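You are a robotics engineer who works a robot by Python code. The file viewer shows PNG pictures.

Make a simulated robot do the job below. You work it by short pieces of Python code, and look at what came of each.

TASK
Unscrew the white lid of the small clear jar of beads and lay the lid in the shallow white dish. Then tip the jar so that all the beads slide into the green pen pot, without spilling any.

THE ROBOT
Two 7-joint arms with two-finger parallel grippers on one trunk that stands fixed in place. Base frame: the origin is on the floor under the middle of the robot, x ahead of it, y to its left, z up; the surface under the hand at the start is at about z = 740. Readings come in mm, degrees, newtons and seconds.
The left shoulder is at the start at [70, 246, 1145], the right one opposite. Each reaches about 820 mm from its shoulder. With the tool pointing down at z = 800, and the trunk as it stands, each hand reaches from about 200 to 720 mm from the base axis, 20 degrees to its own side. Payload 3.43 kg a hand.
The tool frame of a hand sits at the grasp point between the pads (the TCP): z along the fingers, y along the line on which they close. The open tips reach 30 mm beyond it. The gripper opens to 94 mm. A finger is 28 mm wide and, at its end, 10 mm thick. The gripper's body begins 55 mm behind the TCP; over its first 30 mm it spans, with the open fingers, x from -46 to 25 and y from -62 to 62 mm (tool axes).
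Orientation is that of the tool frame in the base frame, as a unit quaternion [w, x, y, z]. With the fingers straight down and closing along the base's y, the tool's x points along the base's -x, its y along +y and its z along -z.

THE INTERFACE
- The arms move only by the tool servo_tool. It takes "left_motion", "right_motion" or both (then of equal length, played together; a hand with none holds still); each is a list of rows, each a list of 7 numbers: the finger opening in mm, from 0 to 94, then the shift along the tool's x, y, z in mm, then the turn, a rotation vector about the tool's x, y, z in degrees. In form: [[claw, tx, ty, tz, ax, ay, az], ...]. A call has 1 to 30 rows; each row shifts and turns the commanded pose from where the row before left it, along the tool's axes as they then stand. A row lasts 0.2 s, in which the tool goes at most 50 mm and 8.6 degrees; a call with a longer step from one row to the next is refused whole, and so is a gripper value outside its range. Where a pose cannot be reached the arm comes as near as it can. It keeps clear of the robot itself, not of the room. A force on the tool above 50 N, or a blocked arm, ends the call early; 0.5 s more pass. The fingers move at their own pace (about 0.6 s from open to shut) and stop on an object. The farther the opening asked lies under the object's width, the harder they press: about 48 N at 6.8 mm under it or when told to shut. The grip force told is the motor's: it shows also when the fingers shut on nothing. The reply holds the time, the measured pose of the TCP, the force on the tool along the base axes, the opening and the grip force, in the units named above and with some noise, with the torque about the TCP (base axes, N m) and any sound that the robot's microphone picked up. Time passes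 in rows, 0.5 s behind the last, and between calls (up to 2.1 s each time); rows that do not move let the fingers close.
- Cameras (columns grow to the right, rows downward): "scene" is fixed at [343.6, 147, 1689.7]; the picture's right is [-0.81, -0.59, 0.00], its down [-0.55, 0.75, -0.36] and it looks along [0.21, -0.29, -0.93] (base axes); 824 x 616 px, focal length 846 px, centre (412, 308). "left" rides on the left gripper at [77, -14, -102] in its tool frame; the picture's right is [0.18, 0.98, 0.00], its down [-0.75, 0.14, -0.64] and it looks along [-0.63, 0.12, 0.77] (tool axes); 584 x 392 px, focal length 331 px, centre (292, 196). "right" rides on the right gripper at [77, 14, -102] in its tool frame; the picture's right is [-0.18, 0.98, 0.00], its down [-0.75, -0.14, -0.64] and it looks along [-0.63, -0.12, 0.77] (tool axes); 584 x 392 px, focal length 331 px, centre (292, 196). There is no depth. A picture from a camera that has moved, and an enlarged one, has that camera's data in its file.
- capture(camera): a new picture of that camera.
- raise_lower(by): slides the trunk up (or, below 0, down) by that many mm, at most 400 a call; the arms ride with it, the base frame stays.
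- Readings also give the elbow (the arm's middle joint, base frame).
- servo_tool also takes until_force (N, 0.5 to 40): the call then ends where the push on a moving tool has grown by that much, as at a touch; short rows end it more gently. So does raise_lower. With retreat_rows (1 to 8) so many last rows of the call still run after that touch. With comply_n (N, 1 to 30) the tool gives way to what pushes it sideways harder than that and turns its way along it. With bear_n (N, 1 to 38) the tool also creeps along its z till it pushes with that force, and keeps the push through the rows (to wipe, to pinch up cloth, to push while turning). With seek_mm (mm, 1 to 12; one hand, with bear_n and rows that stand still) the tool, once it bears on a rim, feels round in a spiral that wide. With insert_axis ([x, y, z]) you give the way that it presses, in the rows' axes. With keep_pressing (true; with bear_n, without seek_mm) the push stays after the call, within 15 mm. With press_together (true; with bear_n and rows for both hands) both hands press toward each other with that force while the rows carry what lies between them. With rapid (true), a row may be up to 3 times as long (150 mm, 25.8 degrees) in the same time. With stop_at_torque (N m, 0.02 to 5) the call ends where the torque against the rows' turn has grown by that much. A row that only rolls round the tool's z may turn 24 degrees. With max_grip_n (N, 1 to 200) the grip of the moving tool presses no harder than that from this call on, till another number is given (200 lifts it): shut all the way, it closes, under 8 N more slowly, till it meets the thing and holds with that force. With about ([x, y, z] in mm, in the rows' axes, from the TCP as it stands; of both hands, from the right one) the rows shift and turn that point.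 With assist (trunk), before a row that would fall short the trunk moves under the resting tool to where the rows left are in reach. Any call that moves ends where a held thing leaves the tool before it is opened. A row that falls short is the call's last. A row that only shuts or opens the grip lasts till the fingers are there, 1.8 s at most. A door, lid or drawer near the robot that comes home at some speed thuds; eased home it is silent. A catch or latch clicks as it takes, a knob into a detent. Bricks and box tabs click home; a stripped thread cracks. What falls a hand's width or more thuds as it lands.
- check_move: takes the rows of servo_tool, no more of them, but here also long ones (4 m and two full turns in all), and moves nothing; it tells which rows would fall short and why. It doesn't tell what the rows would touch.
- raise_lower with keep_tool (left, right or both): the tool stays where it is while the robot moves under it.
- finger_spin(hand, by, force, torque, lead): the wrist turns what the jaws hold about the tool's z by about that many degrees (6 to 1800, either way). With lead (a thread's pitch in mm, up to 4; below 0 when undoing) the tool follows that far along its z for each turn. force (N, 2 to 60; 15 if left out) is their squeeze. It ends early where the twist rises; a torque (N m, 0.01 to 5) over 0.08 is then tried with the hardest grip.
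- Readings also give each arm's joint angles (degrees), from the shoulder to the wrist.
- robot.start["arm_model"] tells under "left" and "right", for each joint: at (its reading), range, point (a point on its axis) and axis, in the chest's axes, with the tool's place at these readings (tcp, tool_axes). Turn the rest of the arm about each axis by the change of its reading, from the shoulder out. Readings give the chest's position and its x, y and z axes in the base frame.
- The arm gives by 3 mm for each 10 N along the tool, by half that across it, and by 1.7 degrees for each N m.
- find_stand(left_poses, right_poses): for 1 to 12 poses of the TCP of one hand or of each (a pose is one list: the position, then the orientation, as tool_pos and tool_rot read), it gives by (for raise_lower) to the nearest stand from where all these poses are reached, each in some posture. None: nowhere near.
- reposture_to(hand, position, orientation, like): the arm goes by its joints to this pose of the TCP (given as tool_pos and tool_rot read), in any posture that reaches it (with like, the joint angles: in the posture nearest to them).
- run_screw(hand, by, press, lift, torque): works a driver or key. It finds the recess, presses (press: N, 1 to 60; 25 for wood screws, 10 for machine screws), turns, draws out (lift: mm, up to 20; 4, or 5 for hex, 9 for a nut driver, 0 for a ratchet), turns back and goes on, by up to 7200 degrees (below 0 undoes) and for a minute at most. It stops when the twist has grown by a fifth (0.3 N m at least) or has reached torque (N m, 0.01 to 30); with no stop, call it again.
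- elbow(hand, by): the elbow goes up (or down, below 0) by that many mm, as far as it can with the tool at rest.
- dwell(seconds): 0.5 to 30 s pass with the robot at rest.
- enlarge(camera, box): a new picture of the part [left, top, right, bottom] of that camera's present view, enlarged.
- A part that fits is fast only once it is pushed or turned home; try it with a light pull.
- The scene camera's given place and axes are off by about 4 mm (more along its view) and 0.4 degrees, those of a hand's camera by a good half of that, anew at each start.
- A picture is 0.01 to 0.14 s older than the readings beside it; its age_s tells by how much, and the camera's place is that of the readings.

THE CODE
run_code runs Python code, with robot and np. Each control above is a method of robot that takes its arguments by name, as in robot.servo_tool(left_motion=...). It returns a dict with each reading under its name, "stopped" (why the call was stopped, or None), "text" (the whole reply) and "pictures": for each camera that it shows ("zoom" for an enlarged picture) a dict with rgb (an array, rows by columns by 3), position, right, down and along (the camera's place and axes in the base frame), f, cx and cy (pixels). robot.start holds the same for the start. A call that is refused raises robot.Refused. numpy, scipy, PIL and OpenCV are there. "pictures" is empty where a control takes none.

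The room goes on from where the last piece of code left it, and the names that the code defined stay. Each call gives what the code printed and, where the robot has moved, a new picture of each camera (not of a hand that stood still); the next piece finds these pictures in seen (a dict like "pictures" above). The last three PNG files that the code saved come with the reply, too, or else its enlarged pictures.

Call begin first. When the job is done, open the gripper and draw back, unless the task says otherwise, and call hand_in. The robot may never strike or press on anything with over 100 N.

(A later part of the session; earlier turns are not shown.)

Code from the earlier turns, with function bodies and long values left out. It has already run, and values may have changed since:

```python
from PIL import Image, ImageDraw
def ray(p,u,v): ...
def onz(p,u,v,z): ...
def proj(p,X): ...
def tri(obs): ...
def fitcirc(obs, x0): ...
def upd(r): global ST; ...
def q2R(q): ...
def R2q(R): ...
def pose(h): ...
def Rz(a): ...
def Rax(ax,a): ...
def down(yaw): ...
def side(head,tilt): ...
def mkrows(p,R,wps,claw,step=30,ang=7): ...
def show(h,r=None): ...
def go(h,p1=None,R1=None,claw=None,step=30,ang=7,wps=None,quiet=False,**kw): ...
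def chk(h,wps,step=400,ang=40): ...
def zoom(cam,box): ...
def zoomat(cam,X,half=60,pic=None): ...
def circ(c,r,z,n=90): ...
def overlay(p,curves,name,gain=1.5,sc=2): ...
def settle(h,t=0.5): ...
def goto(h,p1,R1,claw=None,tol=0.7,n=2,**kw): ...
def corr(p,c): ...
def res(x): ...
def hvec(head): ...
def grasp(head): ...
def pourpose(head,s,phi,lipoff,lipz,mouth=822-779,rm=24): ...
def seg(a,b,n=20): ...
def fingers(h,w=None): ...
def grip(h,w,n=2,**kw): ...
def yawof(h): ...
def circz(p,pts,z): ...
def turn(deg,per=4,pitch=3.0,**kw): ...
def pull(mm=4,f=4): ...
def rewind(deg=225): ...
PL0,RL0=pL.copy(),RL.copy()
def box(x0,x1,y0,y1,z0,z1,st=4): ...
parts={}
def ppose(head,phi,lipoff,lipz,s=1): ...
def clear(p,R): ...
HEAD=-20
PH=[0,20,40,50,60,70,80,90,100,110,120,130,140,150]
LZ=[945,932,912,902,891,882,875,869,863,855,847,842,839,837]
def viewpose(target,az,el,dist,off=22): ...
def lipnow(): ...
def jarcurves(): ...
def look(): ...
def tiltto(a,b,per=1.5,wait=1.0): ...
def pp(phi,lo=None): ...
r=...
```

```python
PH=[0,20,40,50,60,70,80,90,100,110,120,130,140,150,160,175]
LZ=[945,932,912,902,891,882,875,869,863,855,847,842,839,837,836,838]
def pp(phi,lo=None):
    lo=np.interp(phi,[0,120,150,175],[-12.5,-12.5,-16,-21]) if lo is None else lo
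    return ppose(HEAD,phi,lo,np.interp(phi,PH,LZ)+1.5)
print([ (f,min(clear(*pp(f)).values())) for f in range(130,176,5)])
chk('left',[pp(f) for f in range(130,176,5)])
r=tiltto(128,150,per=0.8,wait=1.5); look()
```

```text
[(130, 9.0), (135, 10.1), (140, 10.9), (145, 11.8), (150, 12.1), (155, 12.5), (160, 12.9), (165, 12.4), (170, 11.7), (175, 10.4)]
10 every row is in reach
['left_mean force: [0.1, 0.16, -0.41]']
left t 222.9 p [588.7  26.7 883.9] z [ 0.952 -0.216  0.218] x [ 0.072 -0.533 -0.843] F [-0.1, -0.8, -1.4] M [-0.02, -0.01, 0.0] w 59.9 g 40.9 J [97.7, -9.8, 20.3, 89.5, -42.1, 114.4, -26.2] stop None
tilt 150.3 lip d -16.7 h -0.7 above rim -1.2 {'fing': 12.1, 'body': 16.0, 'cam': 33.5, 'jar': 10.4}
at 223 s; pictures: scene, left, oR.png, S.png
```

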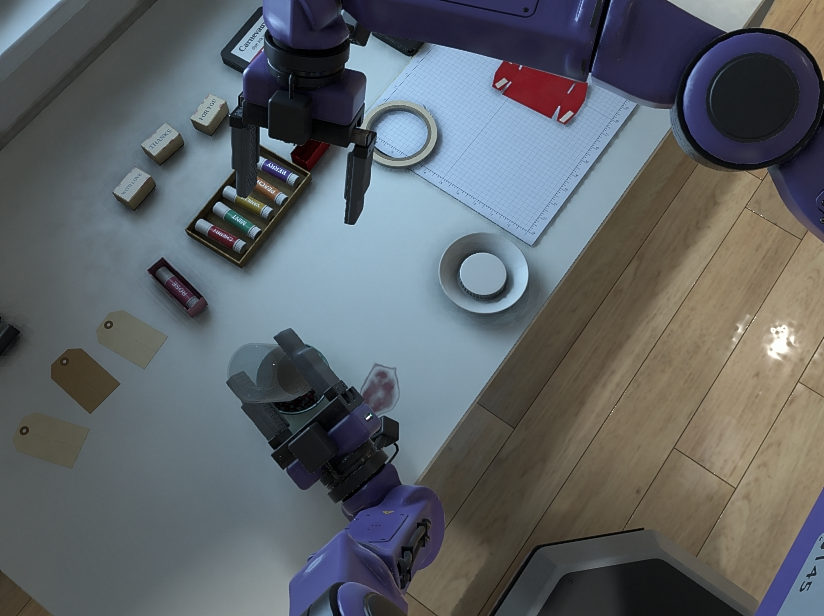

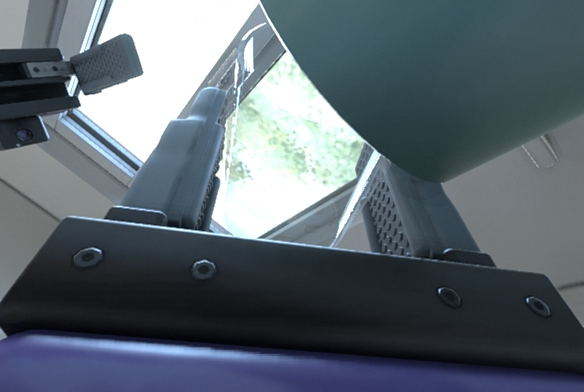

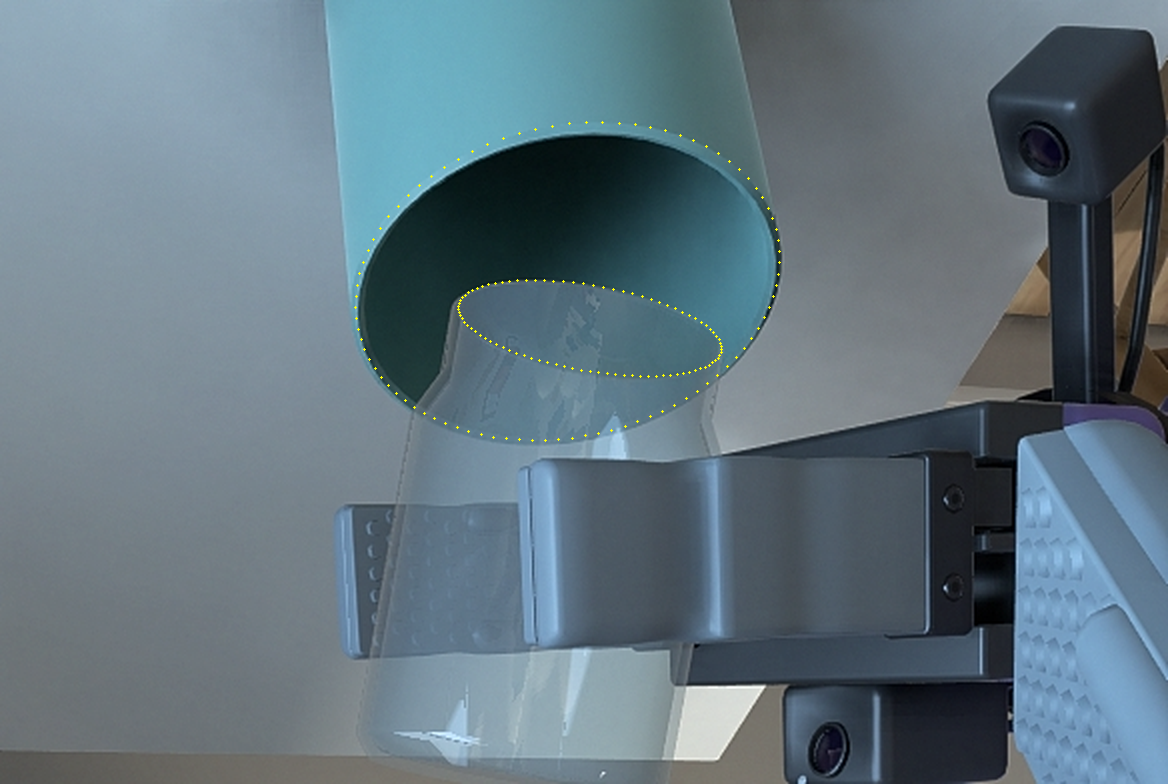

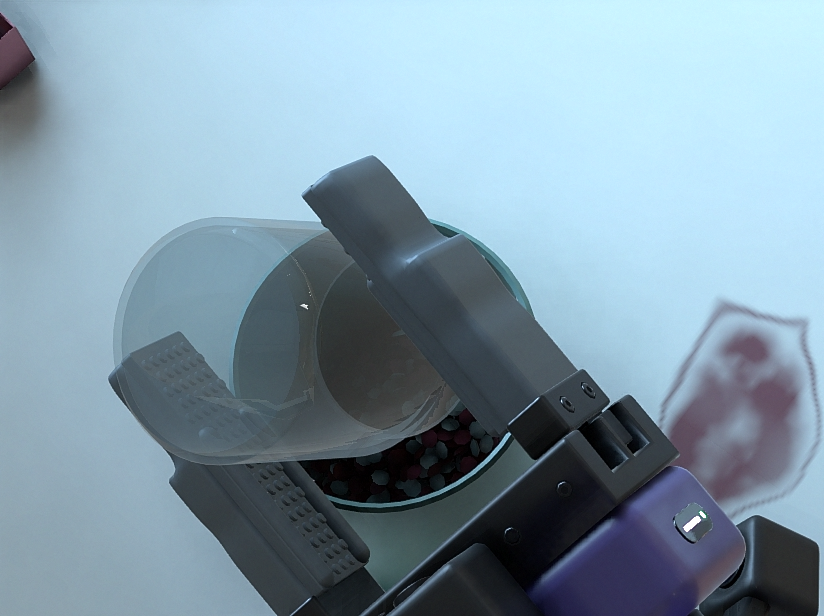

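```python
p_,R_=pp(162); print({k:round((p_+X@R_.T)[:,2].min()) for k,X in parts.items()})
r=tiltto(150,162,per=1.5,wait=2.0)
def hi(f): 
    p,R=pp(f); return p+np.array([0,0,12.]),R
r=go('left',wps=[hi(f) for f in range(162,-1,-6)],step=8)
Lf=robot.capture(camera='left')['pictures']['left']
look()
```

```text
{'fing': 842, 'body': 779, 'cam': 752, 'jar': 837}
['left_mean force: [-0.14, -0.08, -0.17]']
left t 226.9 p [588.5  20.  884.4] z [ 0.934 -0.258  0.248] x [ 0.143 -0.367 -0.919] F [-0.1, 0.3, -0.5] M [0.03, 0.0, 0.0] w 59.9 g 40.6 J [96.7, -11.0, 18.6, 88.0, -44.8, 115.5, -36.6] stop None
tilt 161.9 lip d -19.8 h 1.1 above rim 0.4 {'fing': 16.5, 'body': 13.7, 'cam': 23.4, 'jar': 11.5}
left t 233.2 p [595.4  44.  919.2] z [ 0.908 -0.332 -0.256] x [ 0.238 -0.095  0.967] F [0.2, 1.0, -0.7] M [0.02, 0.0, 0.0] w 59.9 g 40.4 J [82.9, 36.9, 69.5, 108.2, -27.7, 61.2, 88.8] stop None
at 233 s; pictures: scene, left, oR.png, S.png
```

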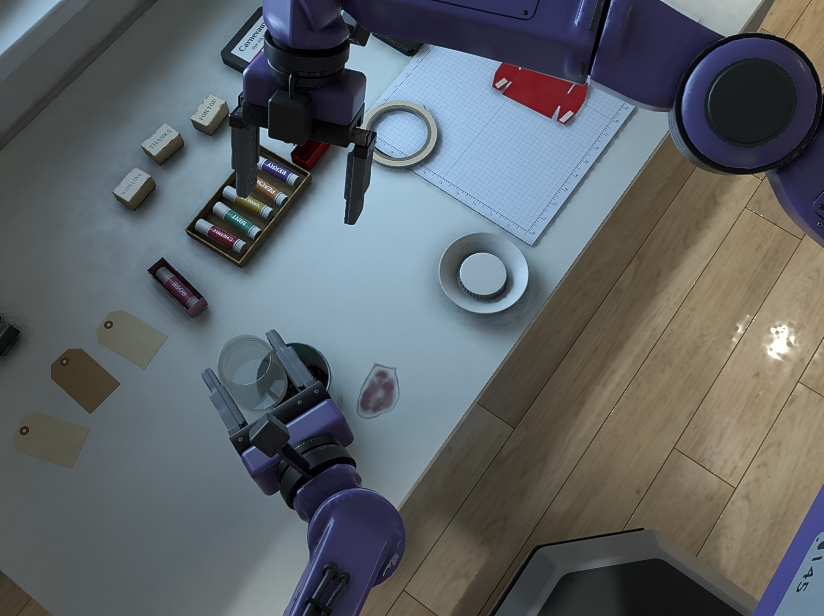

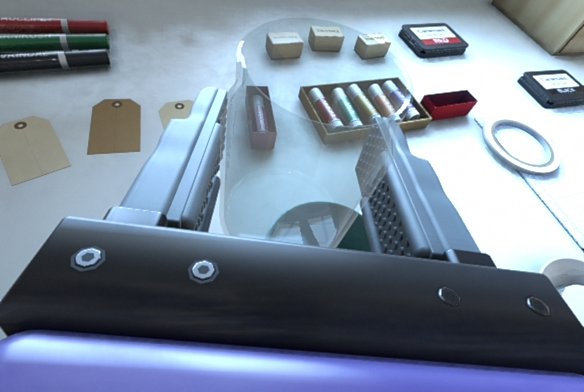

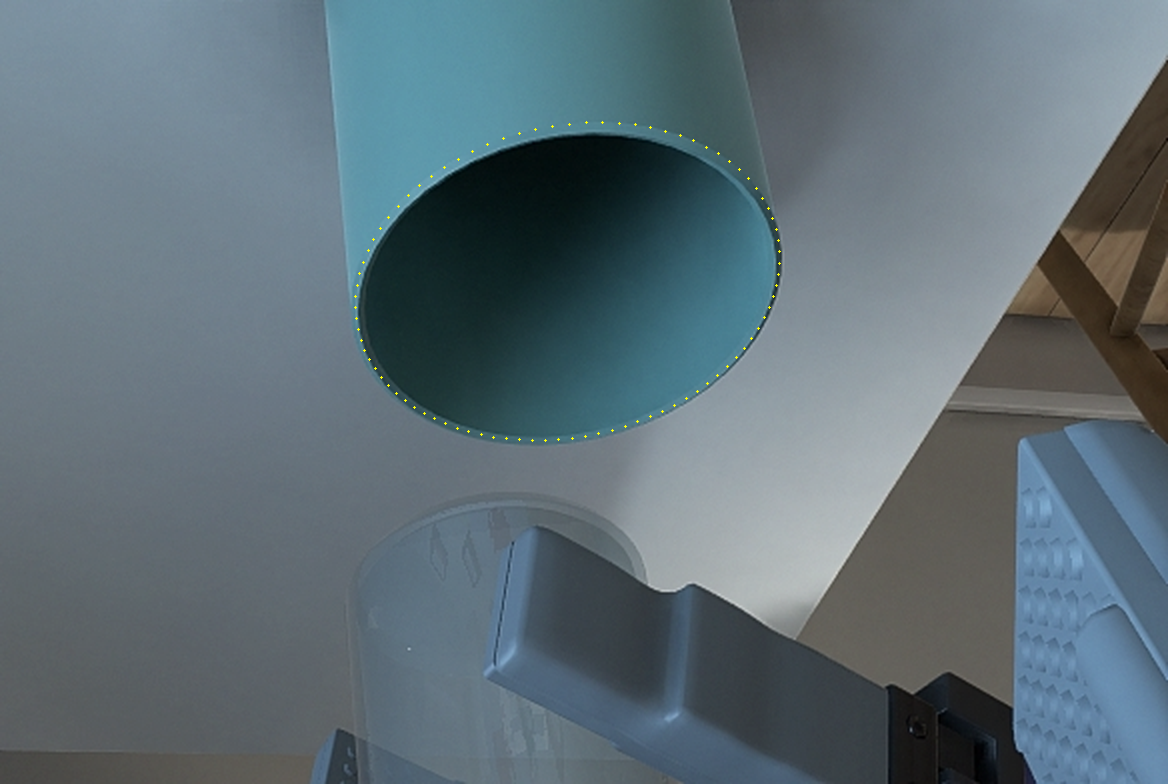

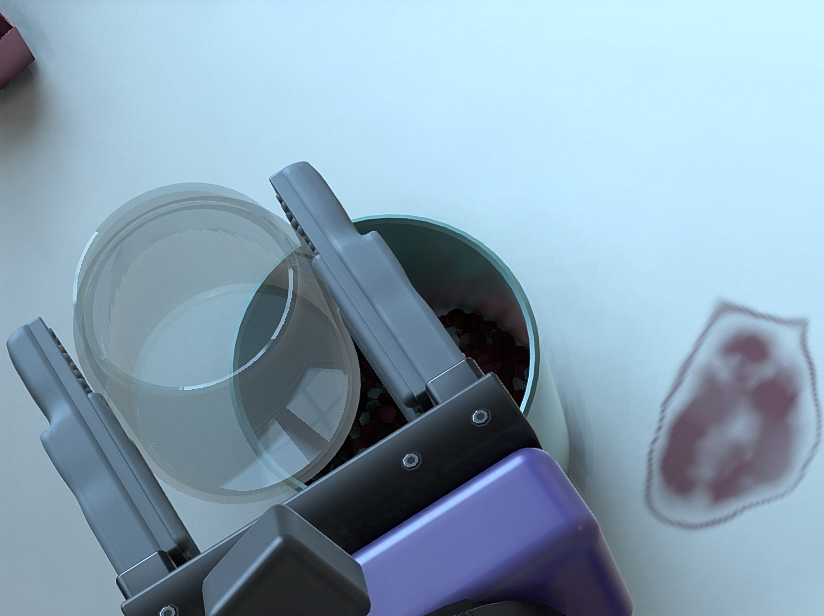

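```python
go('right',[600,-290,1020],down(110))
go('left',PL0+[0,0,128],RL0,step=20)
goto('left',PL0+[0,0,14],RL0,step=15)
r=go('left',PL0+[0,0,-5],RL0,step=1.5,until_force=2.5,quiet=True)
settle('left',0.6); show('left')
```

```text
right t 235.1 p [ 600.2 -290.5 1018.9] z [-0.003  0.007 -1.   ] x [ 0.344 -0.939 -0.007] F [0.5, -0.2, -0.8] M [0.0, -0.01, 0.01] w 94.0 g 0.1 J [125.0, 34.8, 43.0, 73.4, 98.0, 91.8, 65.1] stop None
left t 237.6 p [ 584.5 -137.6  909.3] z [ 0.845 -0.472 -0.252] x [ 0.218 -0.126  0.968] F [0.2, -0.5, 0.2] M [0.01, 0.02, -0.03] w 59.9 g 40.6 J [78.3, 7.8, 72.1, 86.2, -23.7, 58.9, 87.9] stop None
left t 241.9 p [ 582.9 -138.9  794.6] z [ 0.84  -0.481 -0.253] x [ 0.218 -0.129  0.967] F [-1.0, 0.3, 0.4] M [-0.03, 0.03, -0.02] w 59.9 g 40.4 J [65.1, 1.7, 68.2, 68.6, -39.1, 52.5, 101.8] stop None
STOP time: 244.8
left_tool_pos: [584.0, -138.5, 781.1]
left_tool_rot: [0.157, 0.764, -0.204, 0.591]
left_contact_force: [0.1, -0.1, 0.5]
left_moment: [-0.04, 0.01, -0.02]
left_width: 59.9
left_grasp_force: 40.1
left_joint angles: [63.4, 0.4, 67.8, 65.4, -41.1, 51.3, 104.2]
left_elbow: [323.0, 220.7, 1002.9]
right_tool_pos: [600.3, -290.3, 1018.9]
right_tool_rot: [0.0, 0.82, -0.573, -0.002]
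right_contact_force: [0.5, -0.4, 0.2]
right_moment: [-0.04, -0.03, 0.02]
right_width: 94.0
right_grasp_force: 0.1
right_joint angles: [125.0, 34.7, 43.0, 73.3, 98.0, 91.9, 65.1]
right_elbow: [288.5, -394.2, 1270.1]
left joints allow a turn about the tool's z of: [310.0, -110.0]
trunk travel left (down, up): [-724.0, 116.0]
chest position: [0.3, 0.5, 1144.9]
chest axes: [[1.0, 0.0, -0.0001], [0.0, 1.0, 0.0001], [0.0001, -0.0001, 1.0]]
stopped in row 12 (left hand): the force on the tool changed by as much as was asked; the commanded pose now lies on the row's line, as far along as the tool got
left t 245.4 p [ 583.5 -138.1  781.1] z [ 0.84  -0.481 -0.252] x [ 0.218 -0.126  0.968] F [0.2, -1.1, 0.5] M [-0.04, 0.01, 0.04] w 59.9 g 39.6 J [63.4, 0.6, 67.7, 65.6, -41.2, 51.5, 104.2] stop None
at 245 s; pictures: scene, right, left
```

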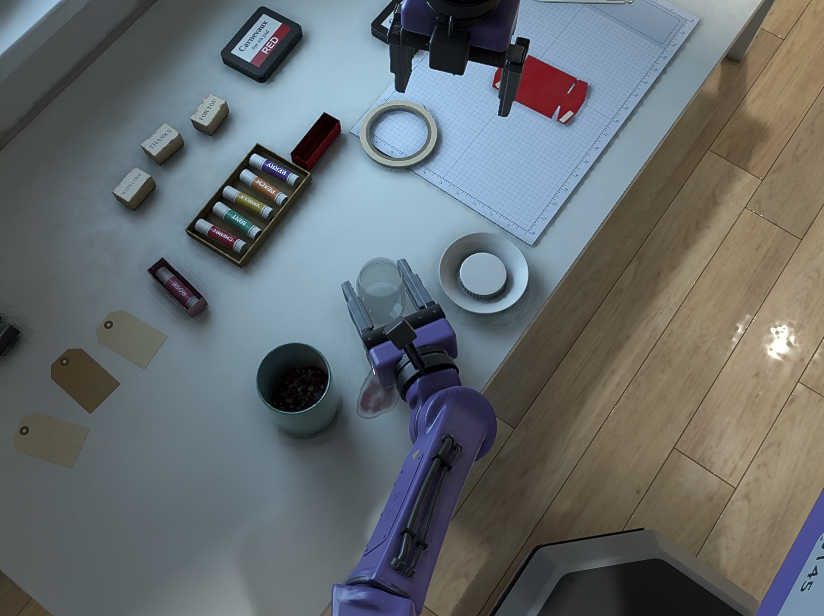

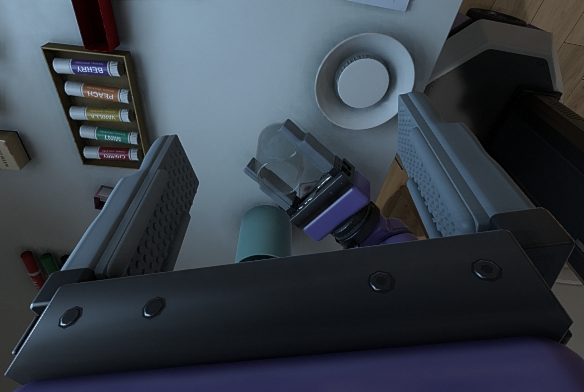

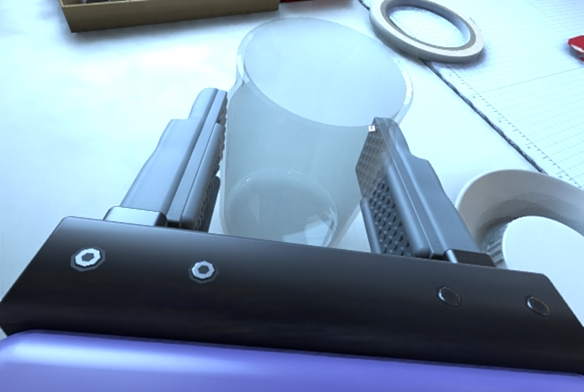

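```python
grip('left',66,n=3); grip('left',88,n=3)
p,R=pose('left')
go('left',p-R[:,2]*85,R,step=10)
p,R=pose('left')
go('left',p+np.array([-30,20,150.]),R,step=25)
go('left',[440,230,1020],side(0,15),step=30,claw=94)
settle('left',1.0)
Zs=zoom('scene',[220,210,560,465]); Image.fromarray(np.clip(Zs['rgb']*1.5,0,255).astype(np.uint8)).save('S.png')
pv,Rv=np.array([600,20,960.]),down(170)
chk('right',[(pv,Rv)])
```

```text
left t 246.4 p [ 583.5 -138.3  780.9] z [ 0.843 -0.474 -0.254] x [ 0.22  -0.127  0.967] F [-0.1, 0.1, 0.6] M [-0.03, -0.01, -0.02] w 65.7 g 0.1 J [63.3, 0.3, 67.7, 65.4, -41.0, 52.1, 103.8] stop None
left t 247.4 p [ 583.6 -138.5  780.7] z [ 0.843 -0.473 -0.254] x [ 0.221 -0.126  0.967] F [-0.1, -1.2, 0.1] M [-0.01, 0.02, 0.01] w 87.8 g 0.0 J [63.3, 0.2, 67.7, 65.3, -41.0, 52.0, 103.9] stop None
left t 249.7 p [ 514.  -100.6  802.8] z [ 0.843 -0.475 -0.253] x [ 0.219 -0.127  0.967] F [-1.0, -0.3, -0.7] M [0.01, 0.01, 0.01] w 87.8 g 0.0 J [67.0, 12.0, 64.3, 91.1, -44.2, 68.3, 94.9] stop None
left t 251.5 p [482.5 -79.  952.4] z [ 0.842 -0.475 -0.256] x [ 0.222 -0.128  0.967] F [-0.2, 0.9, -0.6] M [0.0, 0.0, 0.01] w 87.8 g 0.1 J [83.9, 22.4, 70.2, 118.3, -29.0, 79.0, 79.3] stop None
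left t 253.2 p [460.7 110.9 993.9] z [ 0.944 -0.203 -0.259] x [ 0.254 -0.052  0.966] F [-0.4, 0.4, -0.9] M [0.03, 0.0, -0.04] w 93.7 g 0.1 J [91.8, 55.5, 64.6, 143.9, -33.5, 89.9, 75.1] stop None
2 every row is in reach
at 254 s; pictures: scene, left, S.png
```

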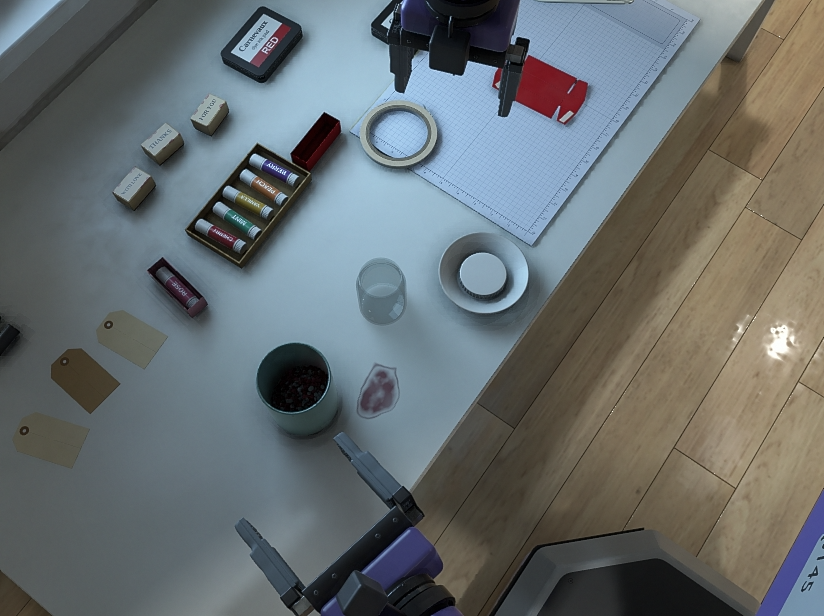

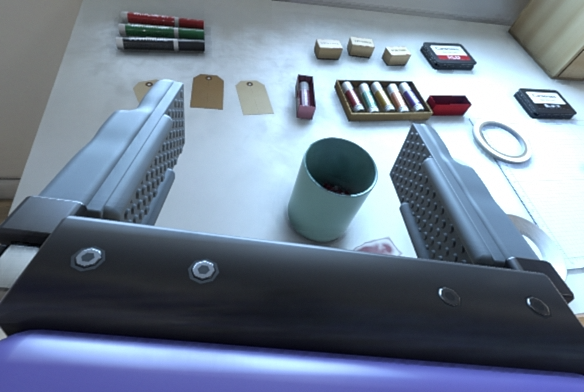

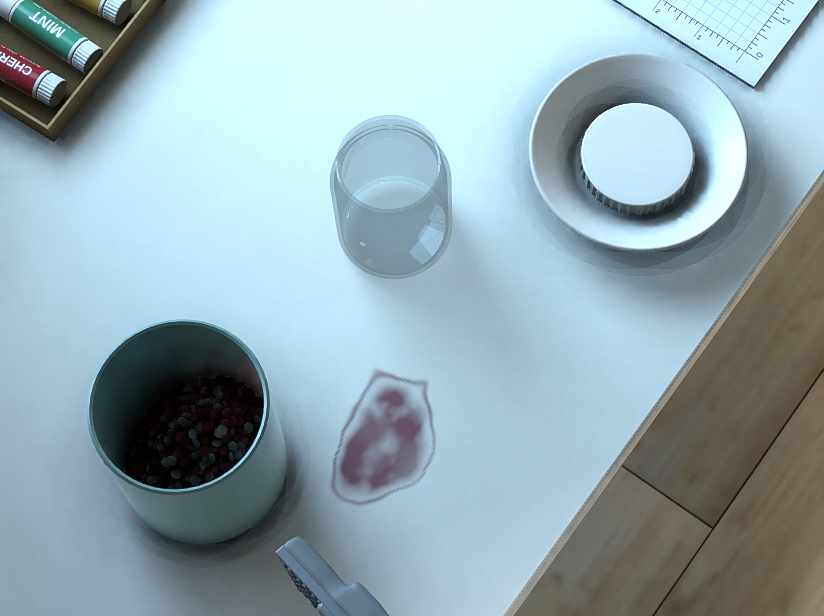

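```python
go('right',[640,-150,980],down(130))
settle('right',0.8)
Z=zoomat('right',[590,-60,760],110); Image.fromarray(np.clip(Z['rgb']*1.4,0,255).astype(np.uint8)).resize((1168,784),Image.LANCZOS).save('R.png')
Zs=zoom('scene',[340,245,425,335]); Image.fromarray(np.clip(Zs['rgb']*1.3,0,255).astype(np.uint8)).save('S.png')
go('right',[520,-320,1080],down(110))
settle('right',0.8); show('left')
```

```text
right t 256.0 p [ 638.6 -148.4  980.8] z [-0.     0.004 -1.   ] x [ 0.64  -0.768 -0.004] F [0.0, 0.2, -0.1] M [0.03, 0.0, 0.0] w 94.0 g 0.0 J [111.9, 14.4, 50.7, 57.2, 100.3, 90.8, 53.9] stop None
right t 258.9 p [ 521.4 -322.5 1081.1] z [ 0.005 -0.003 -1.   ] x [ 0.348 -0.937  0.005] F [0.2, 0.3, -0.6] M [0.0, -0.01, 0.0] w 94.0 g 0.1 J [143.5, 48.4, 38.4, 93.0, 91.1, 99.8, 66.0] stop None
left t 259.7 p [460.  110.6 993.7] z [ 0.945 -0.2   -0.258] x [ 0.253 -0.052  0.966] F [-0.7, 0.0, -0.3] M [-0.01, -0.04, 0.0] w 93.7 g 0.1 J [91.8, 55.4, 64.6, 143.8, -33.6, 90.2, 75.1] stop None
at 260 s; pictures: scene, right, R.png, S.png
```

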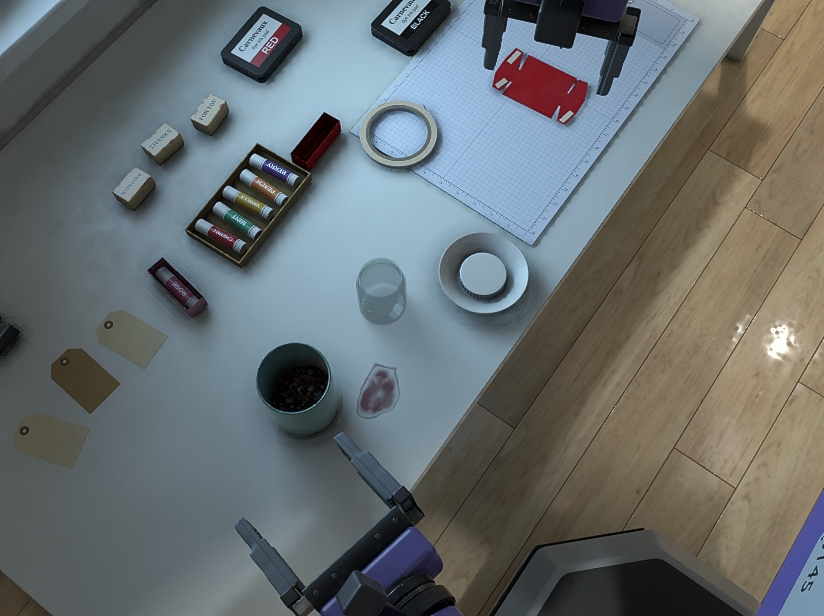

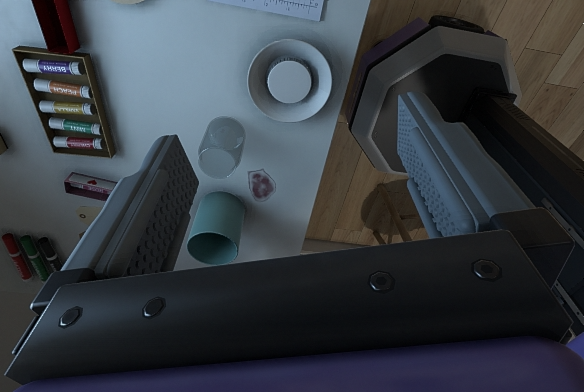

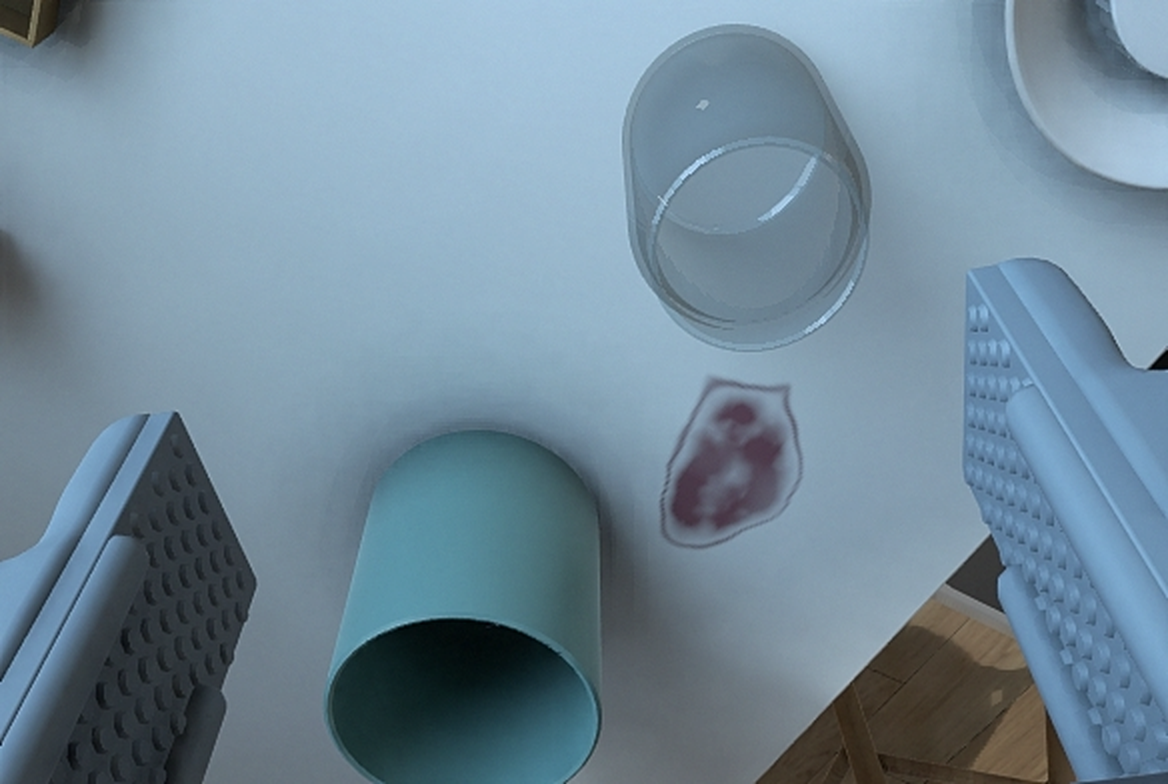

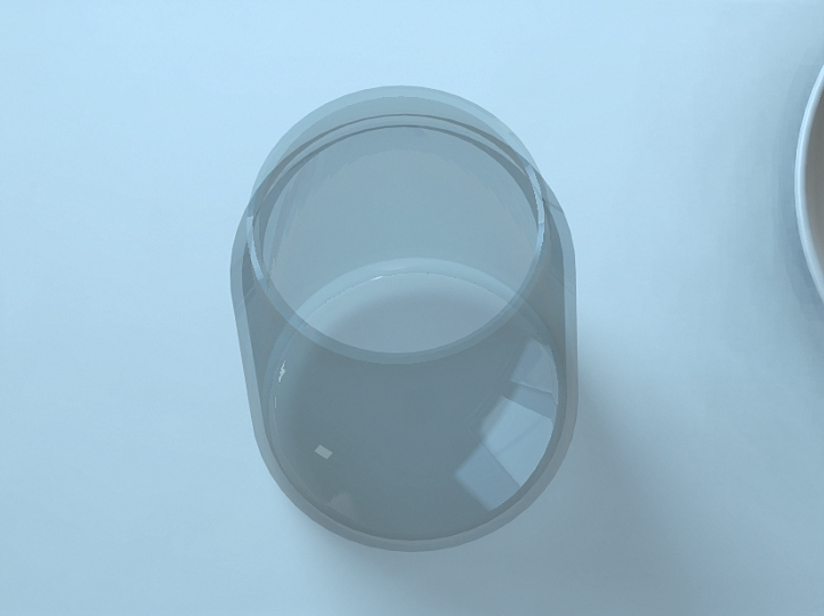

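Request:
hand_in()

```text
Handed in.
```

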